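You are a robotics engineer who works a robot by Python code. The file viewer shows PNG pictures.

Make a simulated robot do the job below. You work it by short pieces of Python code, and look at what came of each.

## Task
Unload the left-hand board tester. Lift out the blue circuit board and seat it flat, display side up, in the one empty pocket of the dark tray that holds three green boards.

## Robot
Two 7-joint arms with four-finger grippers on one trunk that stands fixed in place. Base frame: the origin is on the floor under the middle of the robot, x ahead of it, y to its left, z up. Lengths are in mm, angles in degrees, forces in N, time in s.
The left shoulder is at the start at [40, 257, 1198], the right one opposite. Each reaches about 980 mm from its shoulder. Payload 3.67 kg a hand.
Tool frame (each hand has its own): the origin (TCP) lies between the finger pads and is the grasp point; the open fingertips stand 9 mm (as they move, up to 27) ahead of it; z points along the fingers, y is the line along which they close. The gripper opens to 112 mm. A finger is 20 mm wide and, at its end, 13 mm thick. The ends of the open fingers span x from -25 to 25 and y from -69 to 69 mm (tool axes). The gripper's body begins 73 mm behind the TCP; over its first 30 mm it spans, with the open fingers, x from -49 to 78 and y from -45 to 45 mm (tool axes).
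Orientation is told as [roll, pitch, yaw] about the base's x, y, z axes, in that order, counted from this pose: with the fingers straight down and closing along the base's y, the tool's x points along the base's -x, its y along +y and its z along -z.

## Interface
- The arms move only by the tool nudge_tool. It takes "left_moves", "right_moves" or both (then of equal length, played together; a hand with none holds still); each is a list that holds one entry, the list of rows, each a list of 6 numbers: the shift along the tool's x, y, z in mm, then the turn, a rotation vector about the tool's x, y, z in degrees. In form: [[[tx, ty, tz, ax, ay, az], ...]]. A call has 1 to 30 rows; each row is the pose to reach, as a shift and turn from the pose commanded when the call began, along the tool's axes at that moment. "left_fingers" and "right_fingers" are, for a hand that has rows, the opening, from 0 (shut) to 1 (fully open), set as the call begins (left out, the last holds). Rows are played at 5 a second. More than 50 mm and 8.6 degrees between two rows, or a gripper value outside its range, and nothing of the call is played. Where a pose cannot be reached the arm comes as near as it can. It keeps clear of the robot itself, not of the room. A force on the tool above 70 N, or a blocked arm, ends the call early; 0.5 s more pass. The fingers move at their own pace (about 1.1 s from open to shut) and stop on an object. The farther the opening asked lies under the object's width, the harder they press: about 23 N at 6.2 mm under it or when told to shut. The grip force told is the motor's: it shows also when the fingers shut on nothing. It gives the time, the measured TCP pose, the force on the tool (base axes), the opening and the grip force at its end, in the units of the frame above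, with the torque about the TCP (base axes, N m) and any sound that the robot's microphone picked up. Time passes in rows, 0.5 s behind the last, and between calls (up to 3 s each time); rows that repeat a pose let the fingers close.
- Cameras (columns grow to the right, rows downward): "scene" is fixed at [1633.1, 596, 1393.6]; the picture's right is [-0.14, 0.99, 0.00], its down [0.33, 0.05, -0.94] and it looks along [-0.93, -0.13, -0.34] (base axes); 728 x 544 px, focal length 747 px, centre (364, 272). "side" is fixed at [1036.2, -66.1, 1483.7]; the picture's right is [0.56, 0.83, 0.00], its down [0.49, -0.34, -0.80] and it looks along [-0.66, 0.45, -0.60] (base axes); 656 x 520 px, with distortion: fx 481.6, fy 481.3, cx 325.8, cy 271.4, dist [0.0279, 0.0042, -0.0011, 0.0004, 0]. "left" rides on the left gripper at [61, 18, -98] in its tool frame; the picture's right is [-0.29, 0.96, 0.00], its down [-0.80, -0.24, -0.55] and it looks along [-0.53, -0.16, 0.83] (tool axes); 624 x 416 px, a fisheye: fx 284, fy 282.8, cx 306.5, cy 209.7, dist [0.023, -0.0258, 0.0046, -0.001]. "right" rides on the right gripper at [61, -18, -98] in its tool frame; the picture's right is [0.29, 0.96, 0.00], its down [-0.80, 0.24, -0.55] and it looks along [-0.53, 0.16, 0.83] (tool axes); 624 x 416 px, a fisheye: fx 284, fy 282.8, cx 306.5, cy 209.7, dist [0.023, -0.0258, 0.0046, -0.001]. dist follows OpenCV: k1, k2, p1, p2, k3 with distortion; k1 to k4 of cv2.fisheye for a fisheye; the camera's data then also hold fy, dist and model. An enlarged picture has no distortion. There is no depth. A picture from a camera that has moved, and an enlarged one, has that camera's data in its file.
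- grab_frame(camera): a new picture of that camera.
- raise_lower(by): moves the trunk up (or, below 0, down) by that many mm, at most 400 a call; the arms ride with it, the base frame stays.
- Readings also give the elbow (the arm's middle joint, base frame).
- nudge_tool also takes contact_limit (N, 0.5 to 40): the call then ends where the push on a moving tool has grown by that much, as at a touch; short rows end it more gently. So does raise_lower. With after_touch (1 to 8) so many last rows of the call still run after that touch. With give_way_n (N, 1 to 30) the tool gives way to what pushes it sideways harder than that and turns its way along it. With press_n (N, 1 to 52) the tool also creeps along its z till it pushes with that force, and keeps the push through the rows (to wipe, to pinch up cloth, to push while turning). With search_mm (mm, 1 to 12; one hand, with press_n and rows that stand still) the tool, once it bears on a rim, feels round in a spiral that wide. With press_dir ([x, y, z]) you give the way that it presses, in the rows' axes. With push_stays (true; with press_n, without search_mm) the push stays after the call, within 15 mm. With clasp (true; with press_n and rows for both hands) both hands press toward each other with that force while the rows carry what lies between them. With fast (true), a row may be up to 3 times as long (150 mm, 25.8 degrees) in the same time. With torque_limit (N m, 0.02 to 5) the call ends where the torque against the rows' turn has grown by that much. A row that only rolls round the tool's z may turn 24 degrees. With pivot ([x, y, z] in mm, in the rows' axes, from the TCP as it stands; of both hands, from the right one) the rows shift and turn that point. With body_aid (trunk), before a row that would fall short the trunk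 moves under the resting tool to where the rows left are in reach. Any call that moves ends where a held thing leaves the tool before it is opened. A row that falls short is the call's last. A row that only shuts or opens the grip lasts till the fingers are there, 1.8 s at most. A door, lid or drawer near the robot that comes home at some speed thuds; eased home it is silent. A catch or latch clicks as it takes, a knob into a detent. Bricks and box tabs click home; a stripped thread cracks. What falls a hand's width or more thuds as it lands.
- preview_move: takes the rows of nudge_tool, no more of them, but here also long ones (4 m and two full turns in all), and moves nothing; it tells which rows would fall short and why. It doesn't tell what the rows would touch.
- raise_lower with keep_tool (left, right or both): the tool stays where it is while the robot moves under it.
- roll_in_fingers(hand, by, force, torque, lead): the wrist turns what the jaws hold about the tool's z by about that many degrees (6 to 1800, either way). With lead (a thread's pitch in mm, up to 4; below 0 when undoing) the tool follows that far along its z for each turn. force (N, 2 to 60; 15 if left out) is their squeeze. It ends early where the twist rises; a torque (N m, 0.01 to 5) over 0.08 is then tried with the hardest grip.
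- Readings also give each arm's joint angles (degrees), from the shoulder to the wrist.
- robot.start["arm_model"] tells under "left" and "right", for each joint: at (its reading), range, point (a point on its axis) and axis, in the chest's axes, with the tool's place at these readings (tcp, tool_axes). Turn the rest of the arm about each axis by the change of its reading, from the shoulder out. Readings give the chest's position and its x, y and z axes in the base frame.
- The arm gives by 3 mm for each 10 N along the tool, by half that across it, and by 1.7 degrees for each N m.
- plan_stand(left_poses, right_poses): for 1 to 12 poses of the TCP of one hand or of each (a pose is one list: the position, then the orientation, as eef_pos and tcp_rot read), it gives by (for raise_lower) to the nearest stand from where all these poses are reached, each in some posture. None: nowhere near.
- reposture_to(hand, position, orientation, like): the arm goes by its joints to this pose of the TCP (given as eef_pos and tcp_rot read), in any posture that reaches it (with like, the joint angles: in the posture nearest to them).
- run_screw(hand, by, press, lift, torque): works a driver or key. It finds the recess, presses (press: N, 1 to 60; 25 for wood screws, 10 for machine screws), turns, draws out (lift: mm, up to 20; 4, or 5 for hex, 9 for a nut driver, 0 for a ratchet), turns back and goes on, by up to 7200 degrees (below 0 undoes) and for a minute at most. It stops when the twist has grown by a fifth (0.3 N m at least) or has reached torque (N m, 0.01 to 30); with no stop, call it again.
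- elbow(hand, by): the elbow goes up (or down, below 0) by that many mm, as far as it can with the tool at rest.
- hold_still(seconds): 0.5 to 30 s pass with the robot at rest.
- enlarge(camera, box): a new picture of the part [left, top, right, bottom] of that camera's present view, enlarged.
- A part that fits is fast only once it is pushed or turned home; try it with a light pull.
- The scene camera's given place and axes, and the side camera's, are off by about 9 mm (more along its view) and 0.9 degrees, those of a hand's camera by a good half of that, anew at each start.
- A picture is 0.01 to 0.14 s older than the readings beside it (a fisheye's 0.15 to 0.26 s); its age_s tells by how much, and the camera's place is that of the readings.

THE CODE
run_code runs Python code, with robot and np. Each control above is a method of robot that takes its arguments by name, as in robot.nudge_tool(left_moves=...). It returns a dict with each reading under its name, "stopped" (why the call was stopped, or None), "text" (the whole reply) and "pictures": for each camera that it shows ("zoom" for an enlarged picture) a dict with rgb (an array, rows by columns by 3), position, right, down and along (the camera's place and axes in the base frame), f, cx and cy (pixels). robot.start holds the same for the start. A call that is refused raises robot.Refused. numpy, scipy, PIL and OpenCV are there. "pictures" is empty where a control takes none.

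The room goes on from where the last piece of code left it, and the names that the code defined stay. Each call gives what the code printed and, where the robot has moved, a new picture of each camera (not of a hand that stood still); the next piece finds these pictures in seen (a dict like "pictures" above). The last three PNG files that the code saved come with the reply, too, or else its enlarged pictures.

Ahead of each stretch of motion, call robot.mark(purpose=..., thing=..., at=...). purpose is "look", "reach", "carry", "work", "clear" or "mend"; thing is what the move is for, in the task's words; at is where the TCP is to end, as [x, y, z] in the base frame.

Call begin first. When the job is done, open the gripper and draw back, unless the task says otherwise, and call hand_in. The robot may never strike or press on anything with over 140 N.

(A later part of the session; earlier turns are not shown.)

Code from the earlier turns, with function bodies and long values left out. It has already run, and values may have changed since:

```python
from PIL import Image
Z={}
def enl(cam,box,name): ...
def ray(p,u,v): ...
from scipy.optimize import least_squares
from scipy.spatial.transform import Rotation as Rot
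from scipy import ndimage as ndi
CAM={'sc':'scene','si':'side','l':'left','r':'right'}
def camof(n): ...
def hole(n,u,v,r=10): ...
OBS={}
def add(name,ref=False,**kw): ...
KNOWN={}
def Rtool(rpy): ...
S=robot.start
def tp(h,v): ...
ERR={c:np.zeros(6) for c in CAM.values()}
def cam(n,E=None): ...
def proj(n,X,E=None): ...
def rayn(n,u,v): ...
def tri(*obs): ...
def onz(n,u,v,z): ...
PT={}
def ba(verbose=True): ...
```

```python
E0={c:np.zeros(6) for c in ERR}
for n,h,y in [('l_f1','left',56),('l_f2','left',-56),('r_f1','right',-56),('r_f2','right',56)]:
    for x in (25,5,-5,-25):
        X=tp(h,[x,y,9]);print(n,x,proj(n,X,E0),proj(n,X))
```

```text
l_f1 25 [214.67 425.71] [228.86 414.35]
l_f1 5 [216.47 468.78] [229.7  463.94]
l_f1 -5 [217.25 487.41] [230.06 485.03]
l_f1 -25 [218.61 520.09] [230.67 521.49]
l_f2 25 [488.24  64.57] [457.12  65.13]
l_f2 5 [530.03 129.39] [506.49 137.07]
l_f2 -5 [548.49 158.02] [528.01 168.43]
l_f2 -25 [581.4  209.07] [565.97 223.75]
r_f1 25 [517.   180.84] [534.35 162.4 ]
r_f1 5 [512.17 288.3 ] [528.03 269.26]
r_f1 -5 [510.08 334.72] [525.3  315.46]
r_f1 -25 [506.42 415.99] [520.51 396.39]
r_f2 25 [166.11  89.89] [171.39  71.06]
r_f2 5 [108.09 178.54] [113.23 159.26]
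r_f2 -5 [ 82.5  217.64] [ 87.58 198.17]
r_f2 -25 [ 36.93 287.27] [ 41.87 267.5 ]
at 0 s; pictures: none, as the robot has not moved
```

```python
hw=57.1
for k,h,v in [('L1','left',[25,hw,9]),('L2','left',[-25,hw,9]),('L3','left',[-25,-hw,9]),('R1','right',[-25,-hw,9]),('R2','right',[25,-hw,9]),('R3','right',[-25,hw,9])]: KNOWN[k]=tp(h,v)
for n,h,y,uv in [('l_f1','left',hw,[(229,412),(229,461),(230,484),(231,519)]),('l_f2','left',-hw,[(446,65),(497,136),(519,168),(557,223)]),('r_f1','right',-hw,[(537,161),(531,272),(527,316),(523,398)]),('r_f2','right',hw,[(187,74),(127,163),(99,203),(53,274)])]:
    for x,q in zip((25,5,-5,-25),uv):
        k=f'{n}_{x}';KNOWN[k]=tp(h,[x,y,9]);OBS[k]={n:q}
ba()
U=np.array([1,1,0])/2**.5;W=np.array([-1,1,0])/2**.5
def uw(X): X=np.array(X);return np.array([X@U,X@W,X[2]])
def xy(u,w,z): return u*U+w*W+np.array([0,0,z])
for k in PT: print(k,uw(PT[k]))
def T(name,*o):
    x,r=tri(*o);print(name,uw(x),r);return x
T('lid pin1',('sc_L',410,391),('si_L',166,268))
T('lid pin2',('sc_L',489,405),('si_L',247,271))
T('lid pin3',('sc_L',579,421),('si_L',331,277))
T('lid pin4',('sc_L',672,437),('si_L',411,282))
T('lid pin4c',('sc_L',681,518),('si_L',386,336))
# edges parallel to U: intersect in (w,z)
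def edge(name,a,b):
    A=[];B=[]
    for o in(a,b):
        p,d=rayn(*o);p=uw(p)[1:];d=uw(d)[1:];n=np.array([-d[1],d[0]]);A.append(n);B.append(n@p)
    wz=np.linalg.solve(A,B);us=[]
    for o in (a,b):
        p,d=rayn(*o);p=uw(p);d=uw(d);us.append(p[0]+d[0]*(wz[0]-p[1])/d[1])
    print(name,wz,np.array(us))
edge('lid front',('sc_L',278,205),('si_L',602,131))
edge('lid top',('sc_L',350,147),('si_L',587,55))
edge('lid copper',('sc_L',328,268),('si_L',518,183))
```

```text
res R3 si_gr [1.1  0.53]
  res r_f2_-25 r_f2 [ 0.14 -0.77]
scene [1.16 2.23 1.2  0.73 0.35 0.07] [2.06 3.35 1.5  0.17 0.09 0.07]
side [ 6.75 -1.89  2.18 -0.25  0.66 -0.07] [1.74 1.79 1.   0.14 0.12 0.1 ]
left [ 1.31  0.04 12.9   0.36  0.07  0.43] [0.44 0.49 0.48 0.16 0.08 0.11]
right [-3.54  2.22 -2.03 -0.56  0.02 -0.18] [0.52 0.58 0.63 0.18 0.11 0.1 ]
bTL [317.03 843.01 925.28] [1.28 0.92 1.04]
bTR [361.81 887.67 925.23] [1.29 0.97 1.01]
bBL [377.57 782.79 914.24] [1.17 0.78 0.91]
bBR [422.82 826.93 914.69] [1.19 0.87 0.96]
g1TL [565.45 272.89 822.42] [1.08 0.53 0.65]
g1TR [610.36 317.8  822.55] [1.1  0.55 0.71]
g1BL [626.83 211.6  822.84] [1.08 0.54 0.72]
g1BR [671.64 256.45 822.84] [1.1  0.57 0.8 ]
g4TL [723.99 286.92 822.94] [1.12 0.58 0.88]
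g4TR [769.   331.82 823.23] [1.15 0.63 1.01]
g4BL [785.32 225.61 823.32] [1.14 0.63 1.01]
g4BR [830.23 270.57 823.5 ] [1.17 0.67 1.12]
g3TL [651.85 359.24 822.66] [1.12 0.55 0.75]
g3TR [696.9  403.95 822.86] [1.15 0.58 0.84]
g3BL [713.08 297.91 822.9 ] [1.12 0.58 0.86]
g3BR [758.04 342.74 823.03] [1.15 0.63 0.98]
gold [267.42 827.43 918.23] [1.34 0.95 1.13]
silver [303.6  791.03 911.49] [1.26 0.85 1.04]
s1 [675.47 202.37 809.56] [1.13 0.57 0.81]
s2 [696.52 169.87 809.69] [1.14 0.59 0.85]
kn1 [ 499.53  479.09 1258.17] [0.94 0.55 0.49]
kn2 [ 499.73  618.28 1258.45] [0.94 0.67 0.5 ]
kn3 [ 528.76   -2.68 1172.35] [1.   0.56 0.63]
kn4 [ 529.16  135.76 1172.08] [0.9  0.46 0.53]
bTL [820.27 371.92 925.28]
bTR [883.52 371.84 925.23]
bBL [820.5  286.54 914.24]
bBR [883.71 285.75 914.69]
g1TL [ 592.8  -206.87  822.42]
g1TR [ 656.31 -206.87  822.55]
g1BL [ 592.86 -293.61  822.84]
g1BR [ 656.26 -293.59  822.84]
g4TL [ 714.82 -309.05  822.94]
g4TR [ 778.4  -309.13  823.23]
g4BL [ 714.83 -395.78  823.32]
g4BR [ 778.38 -395.74  823.5 ]
g3TL [ 714.95 -206.9   822.66]
g3TR [ 778.41 -207.15  822.86]
g3BL [ 714.87 -293.57  822.9 ]
g3BR [ 778.37 -293.66  823.03]
gold [774.18 395.99 918.23]
silver [774.02 344.66 911.49]
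s1 [ 620.73 -334.53  809.56]
s2 [ 612.63 -372.4   809.69]
kn1 [ 691.99  -14.45 1258.17]
kn2 [ 790.55   83.83 1258.45]
kn3 [ 372.   -375.78 1172.35]
kn4 [ 470.16 -278.18 1172.08]
lid pin1 [ 820.16  353.98 1145.36] [2.1, 2.1]
lid pin2 [ 883.89  351.57 1146.9 ] [1.3, 1.3]
lid pin3 [ 949.49  350.67 1146.92] [1.6, 1.6]
lid pin4 [1011.11  351.22 1147.02] [1.9, 1.9]
lid pin4c [1011.45  377.02 1092.74] [1.1, 1.1]
lid front [ 338.64 1264.9 ] [ 706.87 1106.74]
lid top [ 420.54 1301.29] [ 702.12 1107.51]
lid copper [ 349.19 1224.  ] [ 746.71 1065.28]
at 0 s; pictures: none, as the robot has not moved
```

```python
enl('right',[305,175,395,250],'r_p');
enl('side',[290,415,375,490],'si_p2');
enl('scene',[125,385,235,465],'sc_p2');
for n in ['r_p','si_p2','sc_p2']:
    im=Z[n]['rgb'].astype(float);im=np.clip((im/255)**0.7*300,0,255).astype(np.uint8)
    Image.fromarray(im).resize((im.shape[1]*2,im.shape[0]*2),Image.LANCZOS).save(n+'.png')
```

```text
r_p (624, 624, 3) {'position': array([ 443.8,   48.4, 1229.6]), 'right': array([-0.29,  0.96, -0.  ]), 'down': array([0.8 , 0.24, 0.55]), 'along': array([ 0.53,  0.16, -0.83]), 'f': 1896.6, 'cx': 10.2, 'cy': 292.3, 'age_s': 0.213}
si_p2 (521, 656, 3) {'position': array([1036.2,  -66.1, 1483.7]), 'right': array([0.56, 0.83, 0.  ]), 'down': array([ 0.49, -0.34, -0.8 ]), 'along': array([-0.66,  0.45, -0.6 ]), 'f': 3374.9, 'cx': 281.4, 'cy': -1005.3, 'age_s': 0.033}
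sc_p2 (544, 728, 3) {'position': array([1633.1,  596. , 1393.6]), 'right': array([-0.14,  0.99,  0.  ]), 'down': array([ 0.33,  0.05, -0.94]), 'along': array([-0.93, -0.13, -0.34]), 'f': 4945.9, 'cx': 1581.7, 'cy': -740.6, 'age_s': 0.024}
at 0 s; pictures: r_p.png, si_p2.png, sc_p2.png
```

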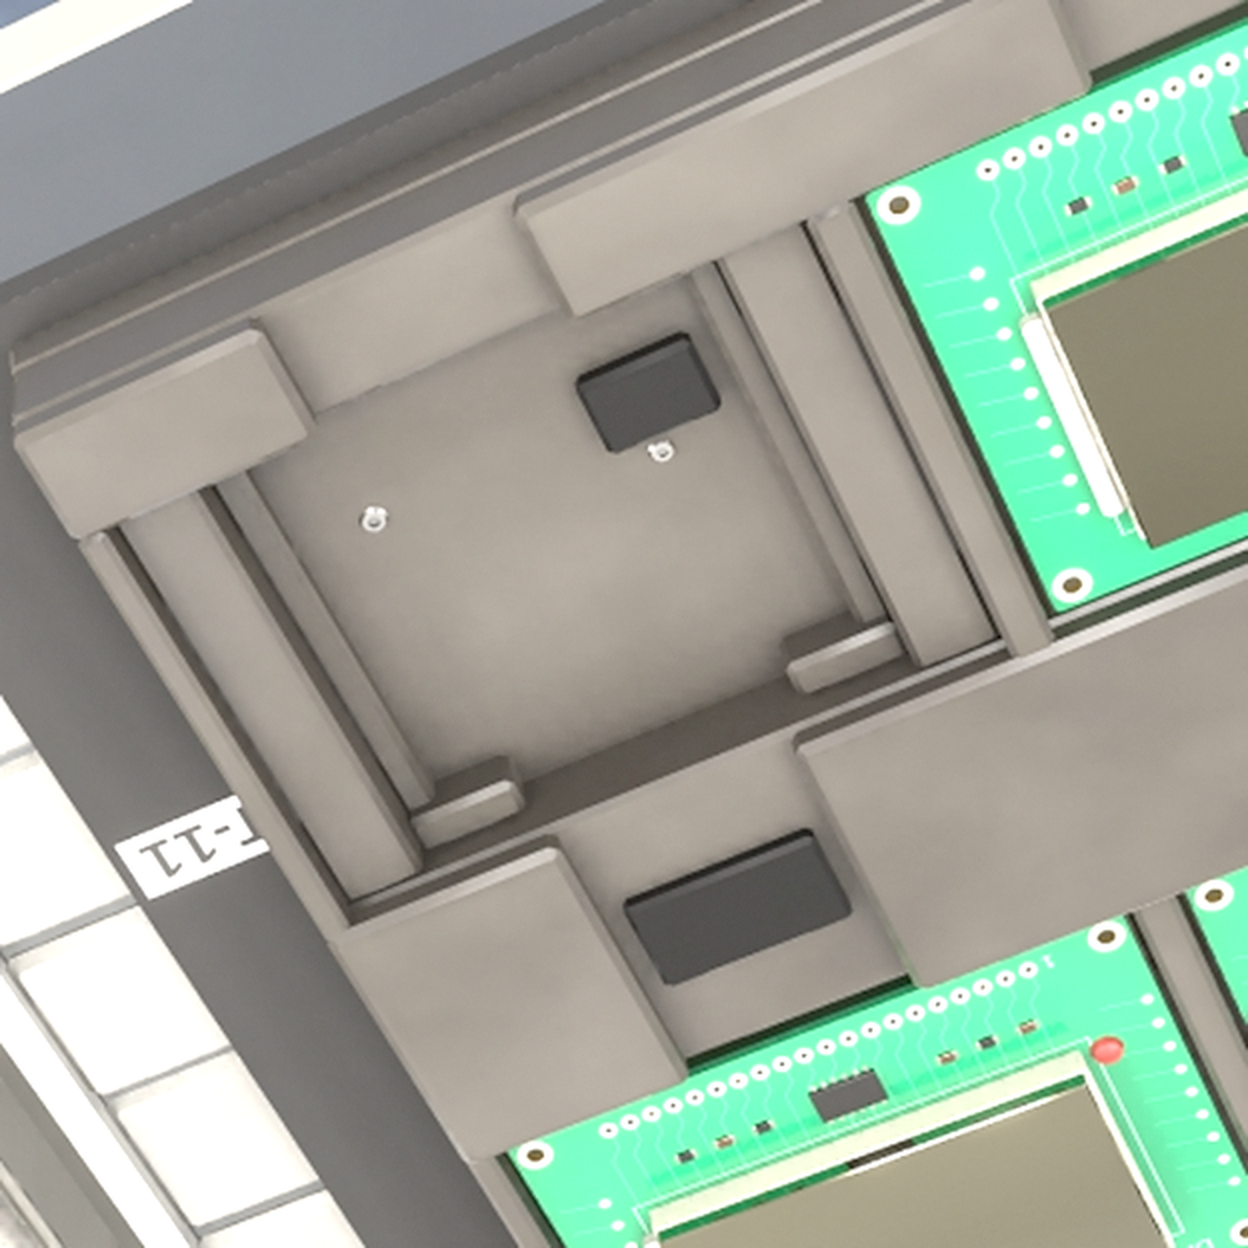

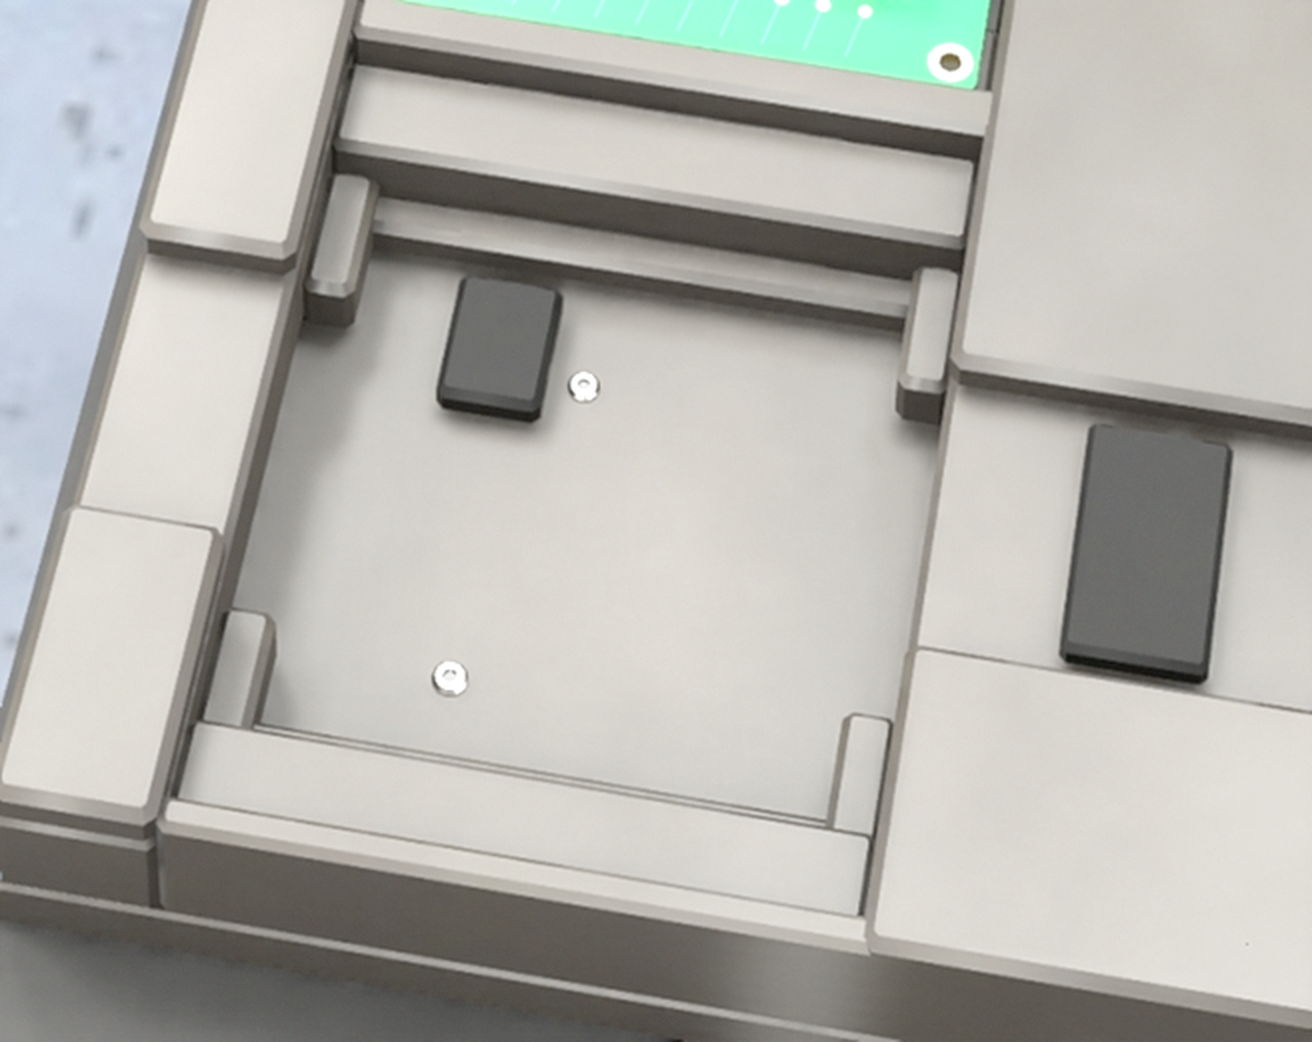

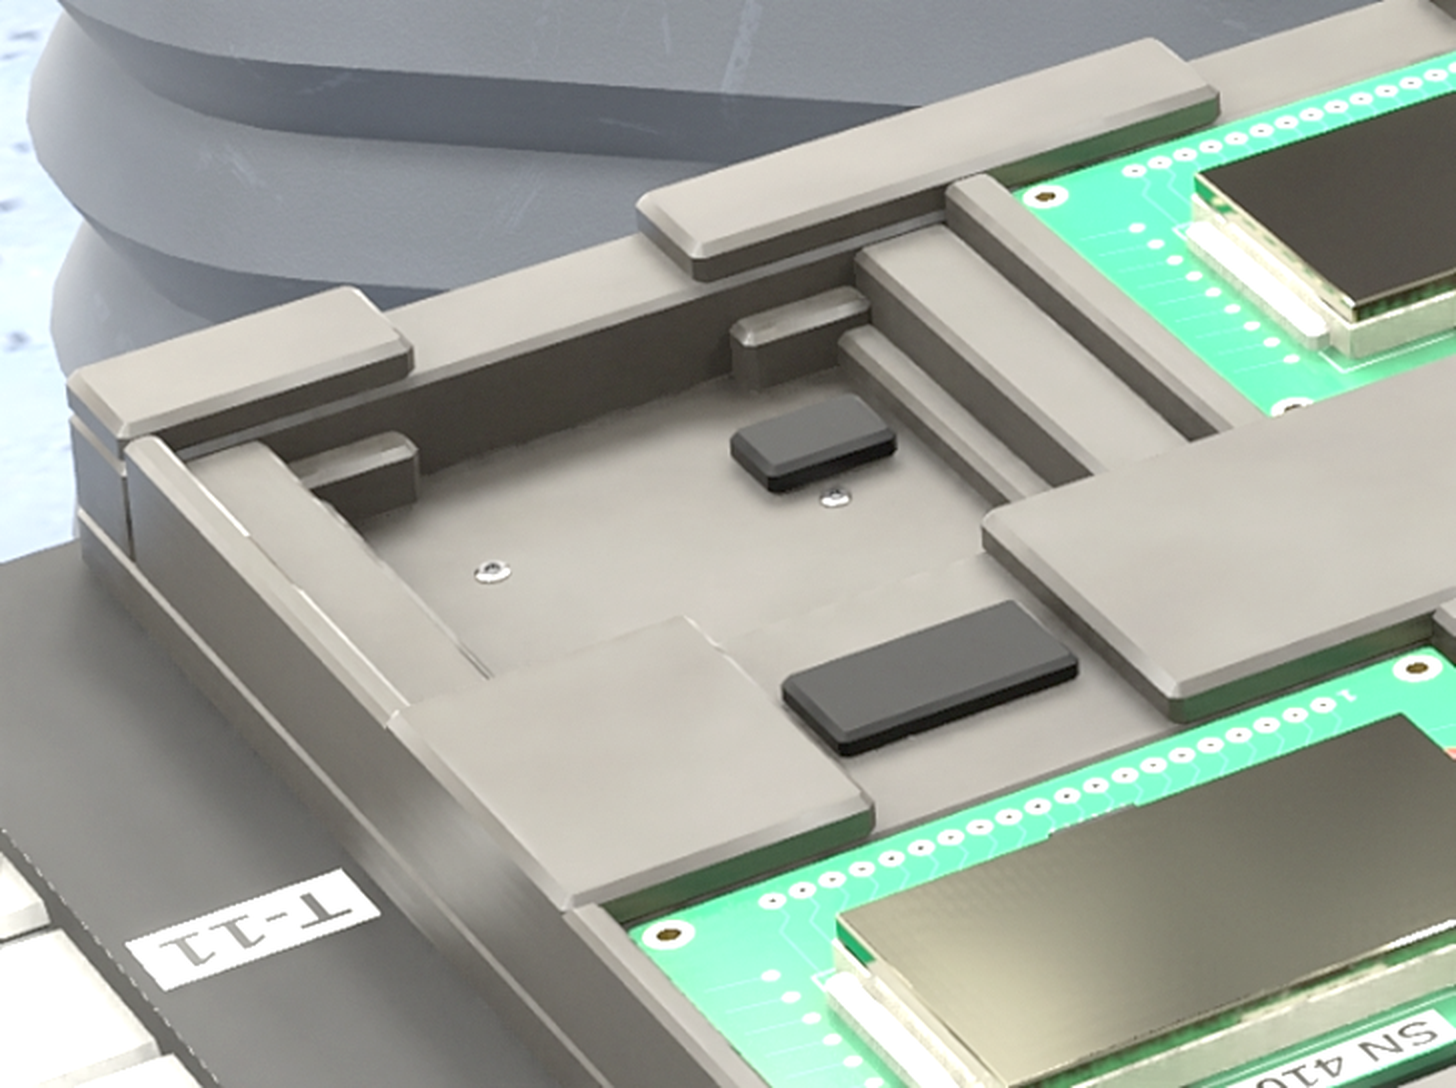

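```python
def T2(name,r=None,si=None,sc=None):
    o=[(n,q[0]/2-.25,q[1]/2-.25) for n,q in(('r_p',r),('si_p2',si),('sc_p2',sc)) if q]
    return T(name,*o)
T2('L cap front, inner corner at recess',r=(305,437),si=(213,530),sc=(402,340))
T2('L cap back, inner corner at recess',r=(578,314),si=(284,243),sc=(697,245))
T2('L cap back outer',r=(521,212),si=(151,220),sc=(650,195))
T2('L cap front front inner',r=(75,536),si=(143,806),sc=(123,419))
T2('M cap front inner at recess',r=(556,858),si=(918,652),sc=(686,618))
T2('M cap back inner at recess',r=(804,755),si=(963,353),sc=(995,511))
T2('M cap back far at recess',r=(922,987),sc=(1177,683))
T2('M cap back far bottom',sc=(1176,723),r=(912,980))
T2('recess floor L inner back',si=(292,272),sc=(697,281))
T2('back ledge right front',r=(922,665),si=(960,236))
T2('back ledge left front',si=(340,138),sc=(866,250))
T2('back ledge right back',r=(995,637),si=(971,163))
T2('front ledge right front',r=(354,900),si=(858,914))
T2('front ledge right back',r=(416,873),si=(866,838))
T2('front ledge left back',si=(197,725),sc=(260,443))
T2('divider left front top',si=(360,26),sc=(957,181),r=(820,222))
T2('front wall left top',si=(171,800),sc=(155,438),r=(103,540))
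T2('black mid',r=(630,912),si=(1068,640),sc=(792,679))
T2('black mid2',r=(848,908),si=(1226,447),sc=(1068,651))
T2('black floor',r=(583,387),si=(446,385),sc=(741,432))
T2('small ledge',si=(316,280),sc=(742,321))
T2('disp g4',r=(1085,1087),sc=(1404,714))
T2('disp g4b',r=(660,1236),sc=(838,913))
print('nest')
T('guide BR top outer',('sc_b2',614,209),('si_b2',453,147))
T('guide BR top left end',('sc_b2',552,189),('si_b2',379,141))
T('guide FR top outer',('sc_b2',355,354),('si_b2',470,368))
T('guide FR bot outer',('sc_b2',355,406),('si_b2',460,412))
T('guide FR top left end',('sc_b2',288,331),('si_b2',393,361))
T('guide BL top outer',('sc_b2',347,125),('si_b2',158,123))
T('guide BL top front end',('sc_b2',299,148),('si_b2',155,158))
T('guide FL top outer',('sc_b2',87,258),('si_b2',152,341))
T('guide FL top back end',('sc_b2',140,234),('si_b2',157,299))
T('post',('sc_b2',428,300),('si_b2',554,309))
for a,b in [((383,162),(256,157)),((522,206),(411,170)),((353,296),(420,313)),((211,251),(260,299))]: T('disp',('sc_b2',*a),('si_b2',*b))
T('post L',('sc_b',59,128),('si_b',73,220))
def onu(n,u,v,uu):
    o,d=rayn(n,u,v);o=uw(o);d=uw(d);return o+d*(uu-o[0])/d[0]
print('handle',onu('sc_L',398,55,700),onu('sc_L',398,55,690))
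T('frame post knee',('sc_T',358,300),('si_T',162,235))
```

```text
L cap front, inner corner at recess [ 586.31 -370.69  827.13] [0.5, 0.3, 0.4]
L cap back, inner corner at recess [ 586.11 -333.95  826.86] [0.1, 0.1, 0.2]
L cap back outer [ 570.5  -333.64  826.39] [0.8, 0.4, 0.5]
L cap front front inner [ 585.83 -403.23  827.68] [0.4, 0.2, 0.2]
M cap front inner at recess [ 663.05 -370.32  826.78] [0.1, 0.2, 0.2]
M cap back inner at recess [ 662.84 -333.84  826.85] [0.4, 0.1, 0.4]
M cap back far at recess [ 707.99 -334.25  827.  ] [0.3, 0.3]
M cap back far bottom [ 709.5  -335.46  823.24] [0.3, 0.3]
recess floor L inner back [ 587.22 -334.91  822.98] [0.1, 0.1]
back ledge right front [ 660.3  -315.48  821.47] [0.1, 0.1]
back ledge left front [ 588.56 -314.68  820.63] [0.2, 0.2]
back ledge right back [ 660.39 -305.49  821.44] [0.1, 0.1]
front ledge right front [ 660.42 -398.71  822.61] [0.3, 0.3]
front ledge right back [ 660.27 -389.53  821.93] [0.1, 0.1]
front ledge left back [ 588.45 -388.9   820.72] [0.2, 0.2]
divider left front top [ 588.62 -302.82  825.79] [0.0, 0.3, 0.3]
front wall left top [ 588.69 -400.91  825.92] [0.2, 0.2, 0.3]
black mid [ 678.39 -365.22  824.79] [0.4, 0.2, 0.2]
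black mid2 [ 692.17 -338.9   824.84] [0.4, 0.5, 0.4]
black floor [ 605.35 -338.97  812.41] [0.6, 0.3, 0.3]
small ledge [ 589.12 -330.95  816.92] [0.2, 0.2]
disp g4 [ 733.22 -320.13  830.17] [0.2, 0.2]
disp g4b [ 731.89 -384.2   829.96] [0.1, 0.1]
nest
guide BR top outer [890.88 378.6  929.94] [0.0, 0.0]
guide BR top left end [872.04 381.21 928.74] [0.1, 0.1]
guide FR top outer [890.13 281.14 916.59] [0.2, 0.2]
guide FR bot outer [890.5 282.7 903.2] [0.0, 0.0]
guide FR top left end [871.3  281.59 916.23] [0.3, 0.3]
guide BL top outer [813.77 379.85 928.96] [0.0, 0.0]
guide BL top front end [812.79 362.41 926.75] [0.3, 0.3]
guide FL top outer [811.81 282.89 915.37] [0.2, 0.2]
guide FL top back end [813.14 300.92 917.83] [0.1, 0.1]
post [906.93 282.04 934.88] [0.0, 0.0]
disp [838.43 360.42 930.78] [0.1, 0.1]
disp [878.34 359.62 931.36] [0.1, 0.1]
disp [877.71 296.06 923.18] [0.1, 0.1]
disp [837.91 295.68 922.72] [0.4, 0.4]
post L [778.54 282.99 933.81] [0.3, 0.3]
handle [ 700.    470.07 1364.73] [ 690.    483.78 1364.43]
frame post knee [ 571.13  280.68 1003.73] [30.9, 30.9]
at 0 s; pictures: none, as the robot has not moved
```

```python
T('post screw',('l_f1',76,225),('si_T',159,409))
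enl('scene',[420,0,660,330],'sc_F');
enl('side',[300,0,450,280],'si_F');
enl('scene',[0,0,200,150],'sc_W');
```

```text
post screw [585.34 236.3  758.9 ] [0.5, 0.5]
sc_F (544, 728, 3) {'position': array([1633.1,  596. , 1393.6]), 'right': array([-0.14,  0.99,  0.  ]), 'down': array([ 0.33,  0.05, -0.94]), 'along': array([-0.93, -0.13, -0.34]), 'f': 1231.9, 'cx': 128.0, 'cy': 448.4, 'age_s': 0.024}
si_F (521, 656, 3) {'position': array([1036.2,  -66.1, 1483.7]), 'right': array([0.56, 0.83, 0.  ]), 'down': array([ 0.49, -0.34, -0.8 ]), 'along': array([-0.66,  0.45, -0.6 ]), 'f': 904.8, 'cx': 235.7, 'cy': 504.6, 'age_s': 0.033}
sc_W (544, 728, 3) {'position': array([1633.1,  596. , 1393.6]), 'right': array([-0.14,  0.99,  0.  ]), 'down': array([ 0.33,  0.05, -0.94]), 'along': array([-0.93, -0.13, -0.34]), 'f': 2710.3, 'cx': 1320.1, 'cy': 986.5, 'age_s': 0.024}
at 0 s; pictures: sc_F.png, si_F.png, sc_W.png
```

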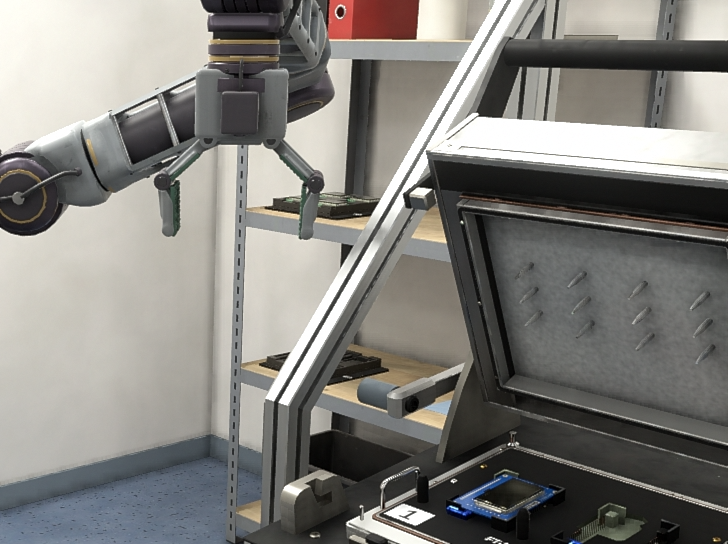

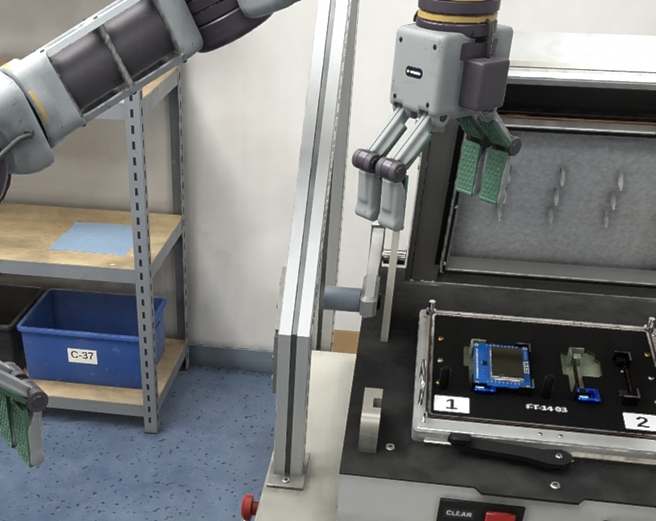

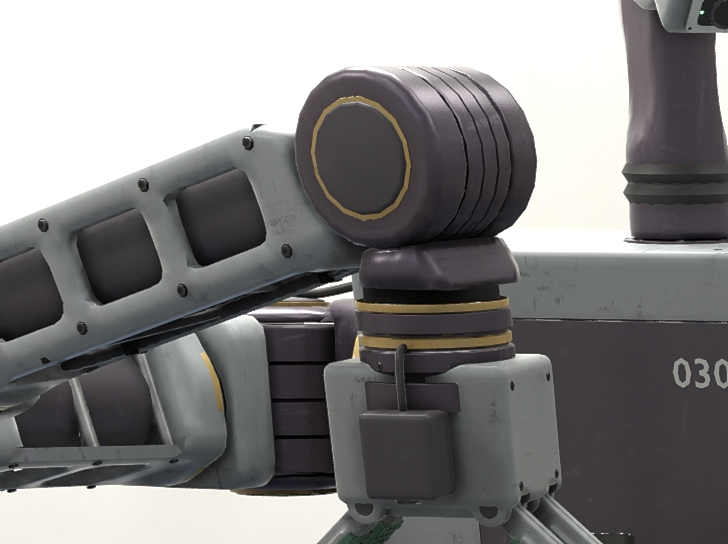

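```python
T('knee front-right',('sc_F',287,405),('si_F',309,337))
T('knee front-left',('sc_F',265,401),('si_F',278,335))
print('slant',onu('sc_F',497,0,580),onu('sc_F',515,0,610),onu('sc_F',380,200,580))
T('crank',('sc_F',398,402),('si_F',368,305))
# wrist drum
ch=np.array(S['chest position']);CA=np.array(S['chest axes']).T
am=S['arm_model']['right'];wc=ch+CA@np.array(am['point'][5]);ax=CA@np.array(am['axis'][5])
print(wc,proj('sc_W',wc))
for l in (30,40,45,50,55,60): print(l,proj('sc_W',wc-ax*l),proj('sc_W',wc+ax*l))
print('mm/px',(wc-cam('sc_W')[0])@cam('sc_W')[1][:,2]/Z['sc_W']['f'])
def fk(q,dz=0,h='left'):
    am=S['arm_model'][h];R=np.eye(3);t=np.zeros(3);P=[];A=[]
    for i in range(7):
        p=np.array(am['point'][i]);a=np.array(am['axis'][i]);a=a/np.linalg.norm(a)
        P.append(R@p+t);A.append(R@a)
        Ri=Rot.from_rotvec(a*np.radians(q[i]-am['at'][i])).as_matrix()
        t=t+R@(p-Ri@p);R=R@Ri
    o=ch+[0,0,dz]
    return o+CA@(R@np.array(am['tcp'])+t),CA@R@np.array(am['tool_axes']).T,np.array(P)@CA.T+o,np.array(A)@CA.T
q0=np.array(S['arm_model']['left']['at']);rng=np.array(S['arm_model']['left']['range'])
print(fk(q0)[:2])
def ik(p,R,qs,dz=0,ez=None):
    def r(q):
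        a,b,P,_=fk(q,dz)
        return np.concatenate([a-p,Rot.from_matrix(b@R.T).as_rotvec()*300,(q-qs)*.01,[0 if ez is None else (P[3,2]-ez)*.05]])
    s=least_squares(r,np.clip(qs,rng[:,0]+.1,rng[:,1]-.1),bounds=(rng[:,0],rng[:,1]));return s.x,np.linalg.norm(s.fun[:6])
tilt=7.2
def Rg(sign,tilt):
    R=Rtool([0,0,-45 if sign>0 else 135]);return Rot.from_rotvec(U*np.radians(tilt)).as_matrix()@R
Bc=np.mean([PT['b'+k] for k in('TL','TR','BL','BR')],0)
nB=-Rg(1,tilt)[:,2];print(uw(Bc),uw(nB))
Pc=xy(624.6,-352.3,823)
for sign in(1,-1):
  for dz in (0,100):
    for ez in (1250,1320,1380,1450):
        q,e=ik(Bc+nB*20,Rg(sign,tilt),q0+[0,0,0,0,0,0,-80*sign],dz,ez);_,_,P,A=fk(q,dz)
        print(sign,dz,ez,q.round(),round(e,1),'elb',uw(P[3]).round(),'wr',uw(P[5]).round(),uw(A[5]))
    for ez in (1200,1300):
        q,e=ik(Pc+[0,0,28],Rg(sign,0),q0+[0,0,0,0,0,0,0 if sign>0 else 150],dz,ez);_,_,P,A=fk(q,dz)
        print('  tray',q.round(),round(e,1),P[3].round())
```

```text
knee front-right [605.17 246.78 976.81] [0.5, 0.5]
knee front-left [565.86 250.06 972.85] [0.7, 0.7]
slant [ 580.    602.84 1423.19] [ 610.    597.48 1422.67] [ 580.    413.32 1196.26]
crank [671.29 362.72 974.29] [1.3, 1.3]
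[ 498.05   64.17 1355.99] [415.97 148.04]
30 [370.01 149.9 ] [459.81 146.27]
40 [354.2  150.54] [473.98 145.7 ]
45 [346.19 150.86] [480.99 145.42]
50 [338.13 151.19] [487.94 145.14]
55 [329.99 151.52] [494.84 144.86]
60 [321.79 151.85] [501.69 144.58]
mm/px 0.4211597529238555
(array([ 468.8 ,  546.15, 1222.2 ]), array([[-1.,  0.,  0.],
       [-0.,  1.,  0.],
       [-0.,  0., -1.]]))
[852.   329.01 919.86] [-0.   -0.13  0.99]
1 0 1250 [-66.  86.  63.  68.  83. -89. -71.] 0.1 elb [ 464.  397. 1185.] wr [ 852.  299. 1159.] [-0.33 -0.94 -0.12]
1 0 1320 [-66.  86.  63.  68.  83. -89. -71.] 0.2 elb [ 465.  397. 1185.] wr [ 852.  299. 1159.] [-0.33 -0.94 -0.12]
1 0 1380 [-66.  86.  63.  68.  83. -89. -71.] 0.3 elb [ 465.  397. 1185.] wr [ 852.  299. 1159.] [-0.33 -0.94 -0.12]
1 0 1450 [-66.  86.  63.  68.  83. -89. -71.] 0.4 elb [ 465.  397. 1185.] wr [ 852.  299. 1159.] [-0.33 -0.94 -0.12]
  tray [-66. 147.  41.  87. 115. -51.  -6.] 74.7 [ 330.  430. 1300.]
  tray [-66. 147.  41.  87. 115. -51.  -6.] 74.7 [ 330.  430. 1300.]
1 100 1250 [-15.  83.   3.  64.  82. -79. -71.] 0.0 elb [ 471.  385. 1250.] wr [ 852.  299. 1159.] [-0.33 -0.94 -0.12]
1 100 1320 [-29.  97.  -4.  64. 104. -67. -72.] 0.0 elb [ 491.  366. 1320.] wr [ 852.  299. 1159.] [-0.31 -0.94 -0.12]
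1 100 1380 [-40. 113. -17.  64. 134. -54. -80.] 0.0 elb [ 516.  309. 1378.] wr [ 852.  299. 1159.] [-0.18 -0.98 -0.12]
1 100 1450 [-51. 126. -29.  64. 164. -48. -93.] 0.2 elb [ 536.  242. 1400.] wr [ 852.  299. 1159.] [ 0.05 -0.99 -0.13]
  tray [-66. 147.  32.  92. 113. -38.  -5.] 125.0 [ 329.  434. 1397.]
  tray [-66. 147.  32.  92. 113. -38.  -5.] 125.0 [ 329.  434. 1397.]
-1 0 1250 [-66.  86.  63.  68.  83. -89. 109.] 0.1 elb [ 464.  397. 1185.] wr [ 852.  299. 1159.] [-0.33 -0.94 -0.12]
-1 0 1320 [-66.  86.  63.  68.  83. -89. 109.] 0.2 elb [ 464.  397. 1185.] wr [ 852.  299. 1159.] [-0.33 -0.94 -0.12]
-1 0 1380 [-66.  86.  63.  68.  83. -89. 109.] 0.3 elb [ 465.  397. 1185.] wr [ 852.  299. 1159.] [-0.33 -0.94 -0.12]
-1 0 1450 [-66.  86.  63.  68.  83. -89. 109.] 0.4 elb [ 465.  397. 1185.] wr [ 852.  299. 1159.] [-0.33 -0.94 -0.12]
  tray [-66. 147.  41.  87. 116. -51. 172.] 74.8 [ 330.  430. 1300.]
  tray [-66. 147.  41.  87. 116. -51. 172.] 74.8 [ 330.  430. 1300.]
-1 100 1250 [-15.  83.   3.  64.  82. -79. 109.] 0.0 elb [ 471.  385. 1250.] wr [ 852.  299. 1159.] [-0.33 -0.94 -0.12]
-1 100 1320 [-29.  97.  -4.  64. 104. -67. 108.] 0.0 elb [ 491.  366. 1320.] wr [ 852.  299. 1159.] [-0.31 -0.94 -0.12]
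-1 100 1380 [-40. 113. -17.  64. 134. -54. 100.] 0.0 elb [ 516.  309. 1378.] wr [ 852.  299. 1159.] [-0.18 -0.98 -0.12]
-1 100 1450 [-51. 126. -29.  64. 164. -48.  87.] 0.2 elb [ 536.  242. 1400.] wr [ 852.  299. 1159.] [ 0.05 -0.99 -0.13]
  tray [-66. 147.  32.  92. 116. -38. 172.] 125.2 [ 329.  434. 1397.]
  tray [-66. 147.  32.  92. 116. -38. 172.] 125.2 [ 329.  434. 1397.]
at 0 s; pictures: none, as the robot has not moved
```

```python
theta=17.;phi=tilt+theta
RG=Rg(-1,phi);RP=Rg(-1,theta)
sB=np.cross(nB,U)  # along the board toward the lid
TIP=23.4
corner=Bc+sB*(-7)+nB*(-1.6-2.5)
PG=corner-RG@np.array([25,0,TIP])
PRE=PG-RG[:,2]*70
PP=xy(624.6,-352.3-7,823.3)-RP@np.array([25,0,TIP])
def rpy(R): return Rot.from_matrix(R@np.diag([-1,1,-1.])).as_euler('xyz',degrees=True)
print(PG,uw(PG),rpy(RG),uw(PRE),PP,rpy(RP))
def postclear(P):
    m=1e9
    for a,b in((P[2],P[3]),(P[3],P[4]),(P[4],P[5])):
        for t in np.linspace(0,1,30):
            x=uw(a+(b-a)*t);d=(247+.79*(x[2]-977)-x[1])*.785;du=max(566-x[0],0,x[0]-606)
            m=min(m,np.hypot(max(d,0),du))
    return round(m)
for dz in (0,60,100):
    for e in (-120,-60,0,60):
        for nm,p,R in (('G',PG,RG),('pre',PRE,RG),('P',PP,RP)):
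            q,er=ik(p,R,np.array([50,70 if nm!='P' else 30,-50,60,80,-70,110.]),dz,1198+dz+e-(100 if nm=='P' else 0));_,_,P,A=fk(q,dz)
            print(dz,e,nm,q.round(),round(er,1),uw(P[3]).round(),postclear(P))
def rows_from(p0,R0,poses):
    return [[*map(float,R0.T@(p-p0)),*map(float,Rot.from_matrix(R0.T@R).as_rotvec(degrees=True))] for p,R in poses]
p0=np.array(S['left_eef_pos']);R0=Rtool(S['left_tcp_rot'])
r=robot.preview_move(left_moves=[rows_from(p0,R0,[(PRE,RG),(PG,RG),(PRE,RG),(PP+[0,0,80],RP),(PP,RP)])]);print(r)
print(robot.plan_stand(left_poses=[[*PG,*rpy(RG)],[*PP,*rpy(RP)]]))
```

```text
[365.01 839.89 946.51] [852.   335.79 946.51] [  0.  -24.2 135. ] [ 852.    307.1  1010.36] [683.65 199.66 852.99] [  0. -17. 135.]
0 -120 G [ 141.   92. -147.   71.   69.  -95.  115.] 0.5 [ 477.  383. 1187.] 31
0 -120 pre [  15.   73.    8.   72.   42. -115.  106.] 0.1 [ 488.  352. 1112.] 22
0 -120 P [  56.    4.  -29.   49.   18. -115.  151.] 0.2 [ 435.  -56. 1024.] 298
0 -60 G [  93.   91. -100.   71.   70.  -94.  115.] 0.0 [ 478.  382. 1194.] 35
0 -60 pre [  13.   79.    3.   72.   51. -112.  110.] 0.0 [ 487.  364. 1139.] 29
0 -60 P [  59.    9.  -41.   49.   32. -113.  156.] 0.0 [ 456.  -44. 1040.] 289
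0 0 G [ 45.  91. -53.  71.  71. -93. 116.] 0.0 [ 478.  382. 1197.] 37
0 0 pre [  55.   89.  -52.   72.   67. -103.  115.] 0.0 [ 484.  375. 1196.] 52
0 0 P [  72.   17.  -73.   49.   65. -103.  165.] 0.0 [ 495.  -29. 1098.] 299
0 60 G [-12. 102. -11.  71.  87. -83. 118.] 0.0 [ 485.  365. 1257.] 80
0 60 pre [ 147.   88. -147.   72.   69. -102.  116.] 0.2 [ 484.  375. 1206.] 57
0 60 P [  84.   18. -102.   49.   91.  -93.  167.] 0.0 [ 505.  -35. 1157.] 329
60 -120 G [   2.   69.   10.   68.   43. -102.  108.] 0.0 [ 469.  362. 1139.] 19
60 -120 pre [  11.   68.   11.   72.   38. -111.  106.] 0.0 [ 480.  347. 1139.] 40
60 -120 P [  52.   -4.  -11.   43.   -5. -108.  143.] 0.1 [ 394.  -78. 1066.] 355
60 -60 G [ -1.  81.  -2.  68.  60. -93. 115.] 0.0 [ 477.  376. 1199.] 40
60 -60 pre [   7.   80.   -0.   72.   56. -103.  114.] 0.0 [ 482.  370. 1199.] 56
60 -60 P [  60.    9.  -50.   43.   39. -104.  157.] 0.0 [ 454.  -46. 1099.] 325
60 0 G [ 62.  89. -78.  68.  73. -86. 118.] 0.0 [ 485.  374. 1245.] 66
60 0 pre [ 60.  89. -65.  72.  70. -96. 118.] 0.0 [ 485.  374. 1251.] 80
60 0 P [ 73.  15. -86.  43.  74. -94. 164.] 0.0 [ 486.  -42. 1157.] 346
60 60 G [ 129.   88. -147.   68.   76.  -84.  118.] 0.2 [ 488.  371. 1257.] 73
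60 60 pre [ 138.   88. -147.   72.   73.  -94.  118.] 0.2 [ 486.  372. 1263.] 88
60 60 P [  86.   12. -120.   43.  106.  -82.  164.] 0.0 [ 486.  -62. 1215.] 382
100 -120 G [  2.  70.   4.  66.  46. -96. 110.] 0.0 [ 469.  361. 1179.] 38
100 -120 pre [   8.   69.    8.   71.   42. -106.  109.] 0.0 [ 476.  352. 1179.] 57
100 -120 P [  52.   -5.  -11.   36.   -4. -102.  144.] 0.2 [ 395.  -81. 1110.] 381
100 -60 G [  8.  81. -19.  66.  64. -87. 116.] 0.0 [ 482.  370. 1240.] 63
100 -60 pre [  8.  80.  -8.  71.  59. -98. 116.] 0.0 [ 482.  369. 1239.] 76
100 -60 P [ 60.   7. -54.  36.  41. -98. 156.] 0.0 [ 445.  -56. 1139.] 359
100 0 G [  91.   86. -114.   66.   77.  -80.  119.] 0.0 [ 494.  362. 1286.] 91
100 0 pre [ 72.  88. -84.  71.  72. -91. 119.] 0.0 [ 489.  369. 1287.] 102
100 0 P [ 74.  11. -98.  36.  84. -87. 162.] 0.0 [ 472.  -61. 1196.] 383
100 60 G [ 120.   84. -147.   66.   82.  -77.  120.] 0.1 [ 499.  356. 1301.] 103
100 60 pre [ 131.   86. -147.   71.   77.  -88.  120.] 0.2 [ 492.  365. 1305.] 114
100 60 P [  87.    3. -144.   36.  129.  -75.  158.] 0.0 [ 457.  -94. 1251.] 424
{'stopped': None, 'text': 'every row is in reach', 'every row is in reach': '', 'pictures': {}}
{'stopped': None, 'text': 'by: -100.0', 'by': -100.0, 'pictures': {}}
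at 0 s; pictures: scene, side
```

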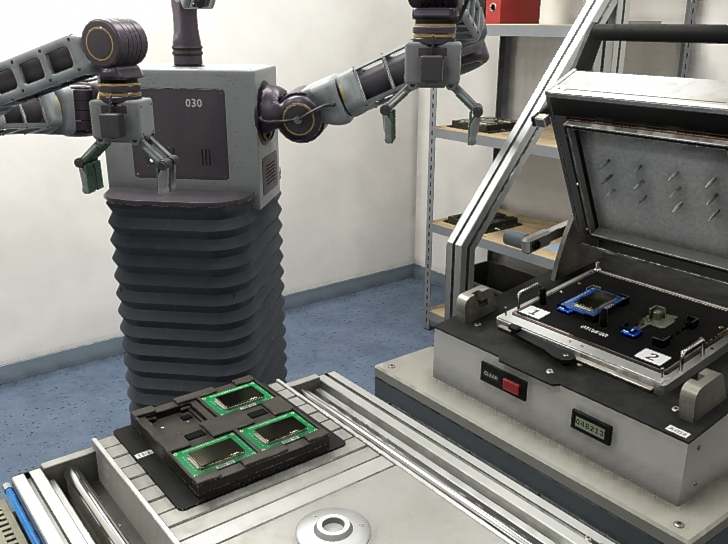

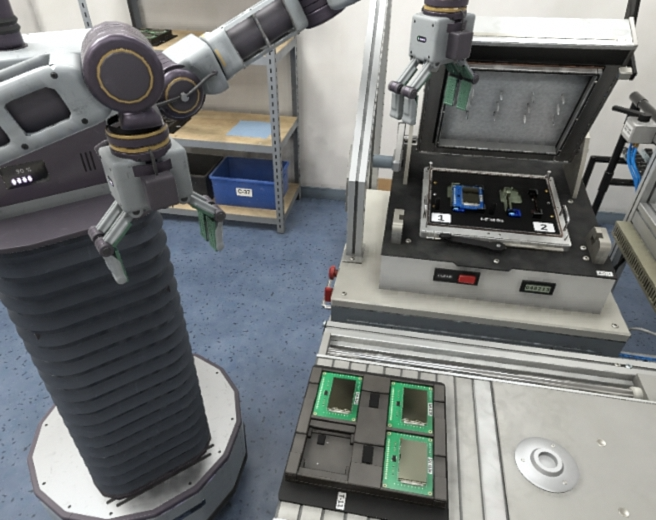

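```python
robot.mark(purpose='reach',thing='blue circuit board',at=[float(x) for x in PRE])
r=robot.raise_lower(by=110);print(r['text'])
p0=np.array(r['left_eef_pos']);R0=Rtool(r['left_tcp_rot'])
from scipy.spatial.transform import Slerp
def bez(ps,t):
    ps=[np.array(p,float) for p in ps]
    while len(ps)>1: ps=[a+(b-a)*t for a,b in zip(ps,ps[1:])]
    return ps[0]
def slerp(Ra,Rb,t): return Ra@Rot.from_rotvec(Rot.from_matrix(Ra.T@Rb).as_rotvec()*t).as_matrix()
def ease(t,a=.2):
    t=min(max(t,0),1);v=1/(1-a)
    return v*t*t/(2*a) if t<a else 1-v*(1-t)**2/(2*a) if t>1-a else v*(t-a/2)
N=24
path=[(bez([p0,xy(850,170,1130),PRE-RG[:,2]*50,PRE],ease(i/N)),slerp(R0,RG,ease(i/21,.15))) for i in range(1,N+1)]
for p,R in path[::2]+path[-1:]: print(uw(p).round(),uw(p-R[:,2]*222).round())
print(robot.preview_move(left_moves=[rows_from(p0,R0,path+[(PG,RG),(PRE,RG),(PP+[0,0,80],RP),(PP,RP)])])['text'])
```

```text
t: 1.9
left_eef_pos: [474.8, 550.3, 1327.7]
left_tcp_rot: [0.0, 0.1, 0.0]
left_wrist_force: [0.2, 0.1, 0.8]
left_torque: [0.02, 0.01, 0.01]
left_grip_width: 112.2
left_gripper_force: 0.1
left_joint angles: [-4.4, 113.1, 19.1, 91.2, 113.9, -102.6, 8.7]
left_elbow: [83.7, 576.1, 1453.8]
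right_eef_pos: [504.3, 66.7, 1241.2]
right_tcp_rot: [-0.1, 0.2, 0.1]
right_wrist_force: [0.2, 0.8, -0.1]
right_torque: [-0.01, 0.01, -0.01]
right_grip_width: 112.4
right_gripper_force: 0.0
right_joint angles: [94.5, 12.4, -73.6, 89.2, -85.7, 107.3, -101.9]
right_elbow: [386.3, -301.1, 1343.6]
trunk travel left (down, up): [-429.0, 84.0]
chest position: [6.7, 3.9, 1307.1]
chest axes: [[1.0, 0.0, -0.0045], [0.0, 1.0, -0.0025], [0.0045, 0.0025, 1.0]]
[ 727.   55. 1324.] [ 726.   55. 1546.]
[ 742.   70. 1300.] [ 734.   66. 1521.]
[ 769.  101. 1254.] [ 751.   87. 1475.]
[ 795.  136. 1206.] [ 770.  112. 1425.]
[ 815.  170. 1164.] [ 785.  133. 1381.]
[ 830.  201. 1128.] [ 799.  152. 1342.]
[ 840.  230. 1097.] [ 812.  168. 1309.]
[ 846.  256. 1071.] [ 824.  182. 1280.]
[ 850.  277. 1049.] [ 836.  194. 1255.]
[ 852.  294. 1031.] [ 848.  204. 1234.]
[ 852.  303. 1017.] [ 852.  212. 1220.]
[ 852.  307. 1011.] [ 852.  216. 1214.]
[ 852.  307. 1010.] [ 852.  216. 1213.]
every row is in reach
at 2 s; pictures: scene, right, left, side
```

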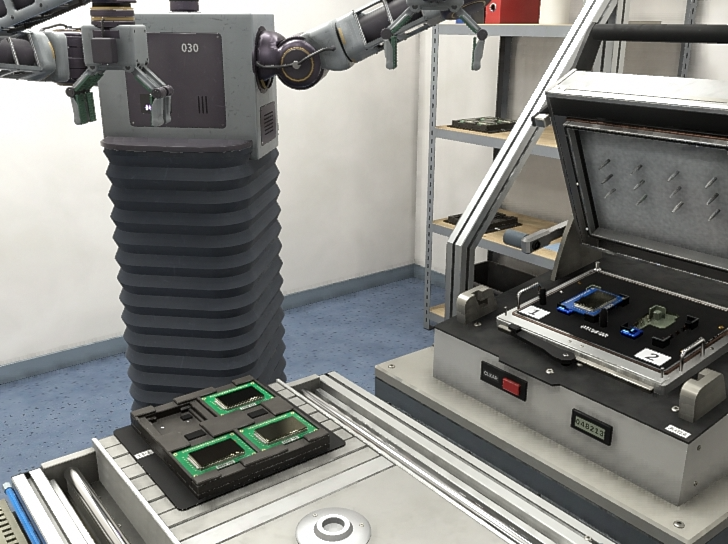

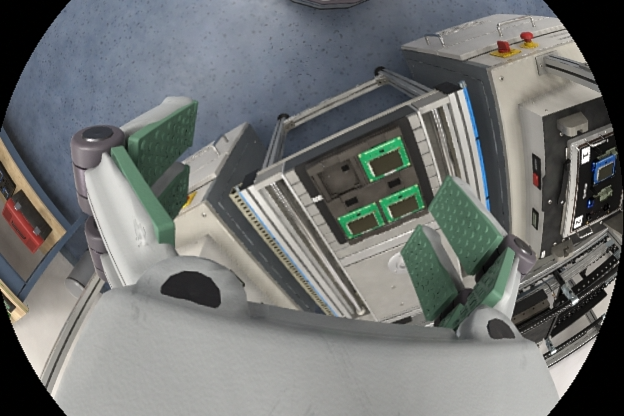

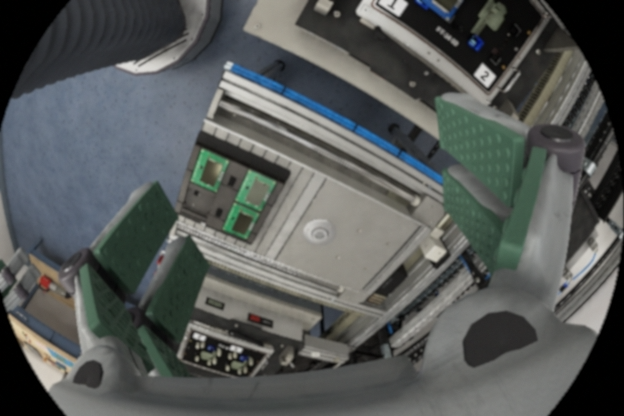

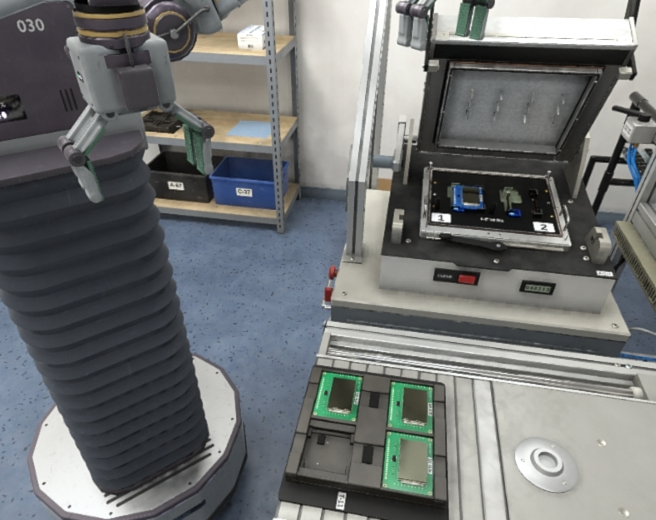

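```python
enl('side',[400,10,520,110],'si_L2');
enl('left',[410,0,500,50],'l_b3');
enl('right',[575,135,624,215],'r_b3');
```

```text
si_L2 (521, 656, 3) {'position': array([1036.2,  -66.1, 1483.7]), 'right': array([0.56, 0.83, 0.  ]), 'down': array([ 0.49, -0.34, -0.8 ]), 'along': array([-0.66,  0.45, -0.6 ]), 'f': 2541.1, 'cx': -373.4, 'cy': 1364.9, 'age_s': 0.042}
l_b3 (624, 624, 3) {'position': array([ 414.3,  568.2, 1425.3]), 'right': array([ 0.29,  0.96, -0.  ]), 'down': array([ 0.8 , -0.24,  0.55]), 'along': array([ 0.53, -0.16, -0.83]), 'f': 974.1, 'cx': -417.0, 'cy': 1201.4, 'age_s': 0.177}
r_b3 (624, 624, 3) {'position': array([ 444.5,   49.9, 1339.1]), 'right': array([-0.29,  0.96, -0.  ]), 'down': array([0.8 , 0.24, 0.55]), 'along': array([ 0.53,  0.16, -0.83]), 'f': 164.1, 'cx': 272.0, 'cy': 351.6, 'age_s': 0.221}
at 2 s; pictures: si_L2.png, l_b3.png, r_b3.png
```

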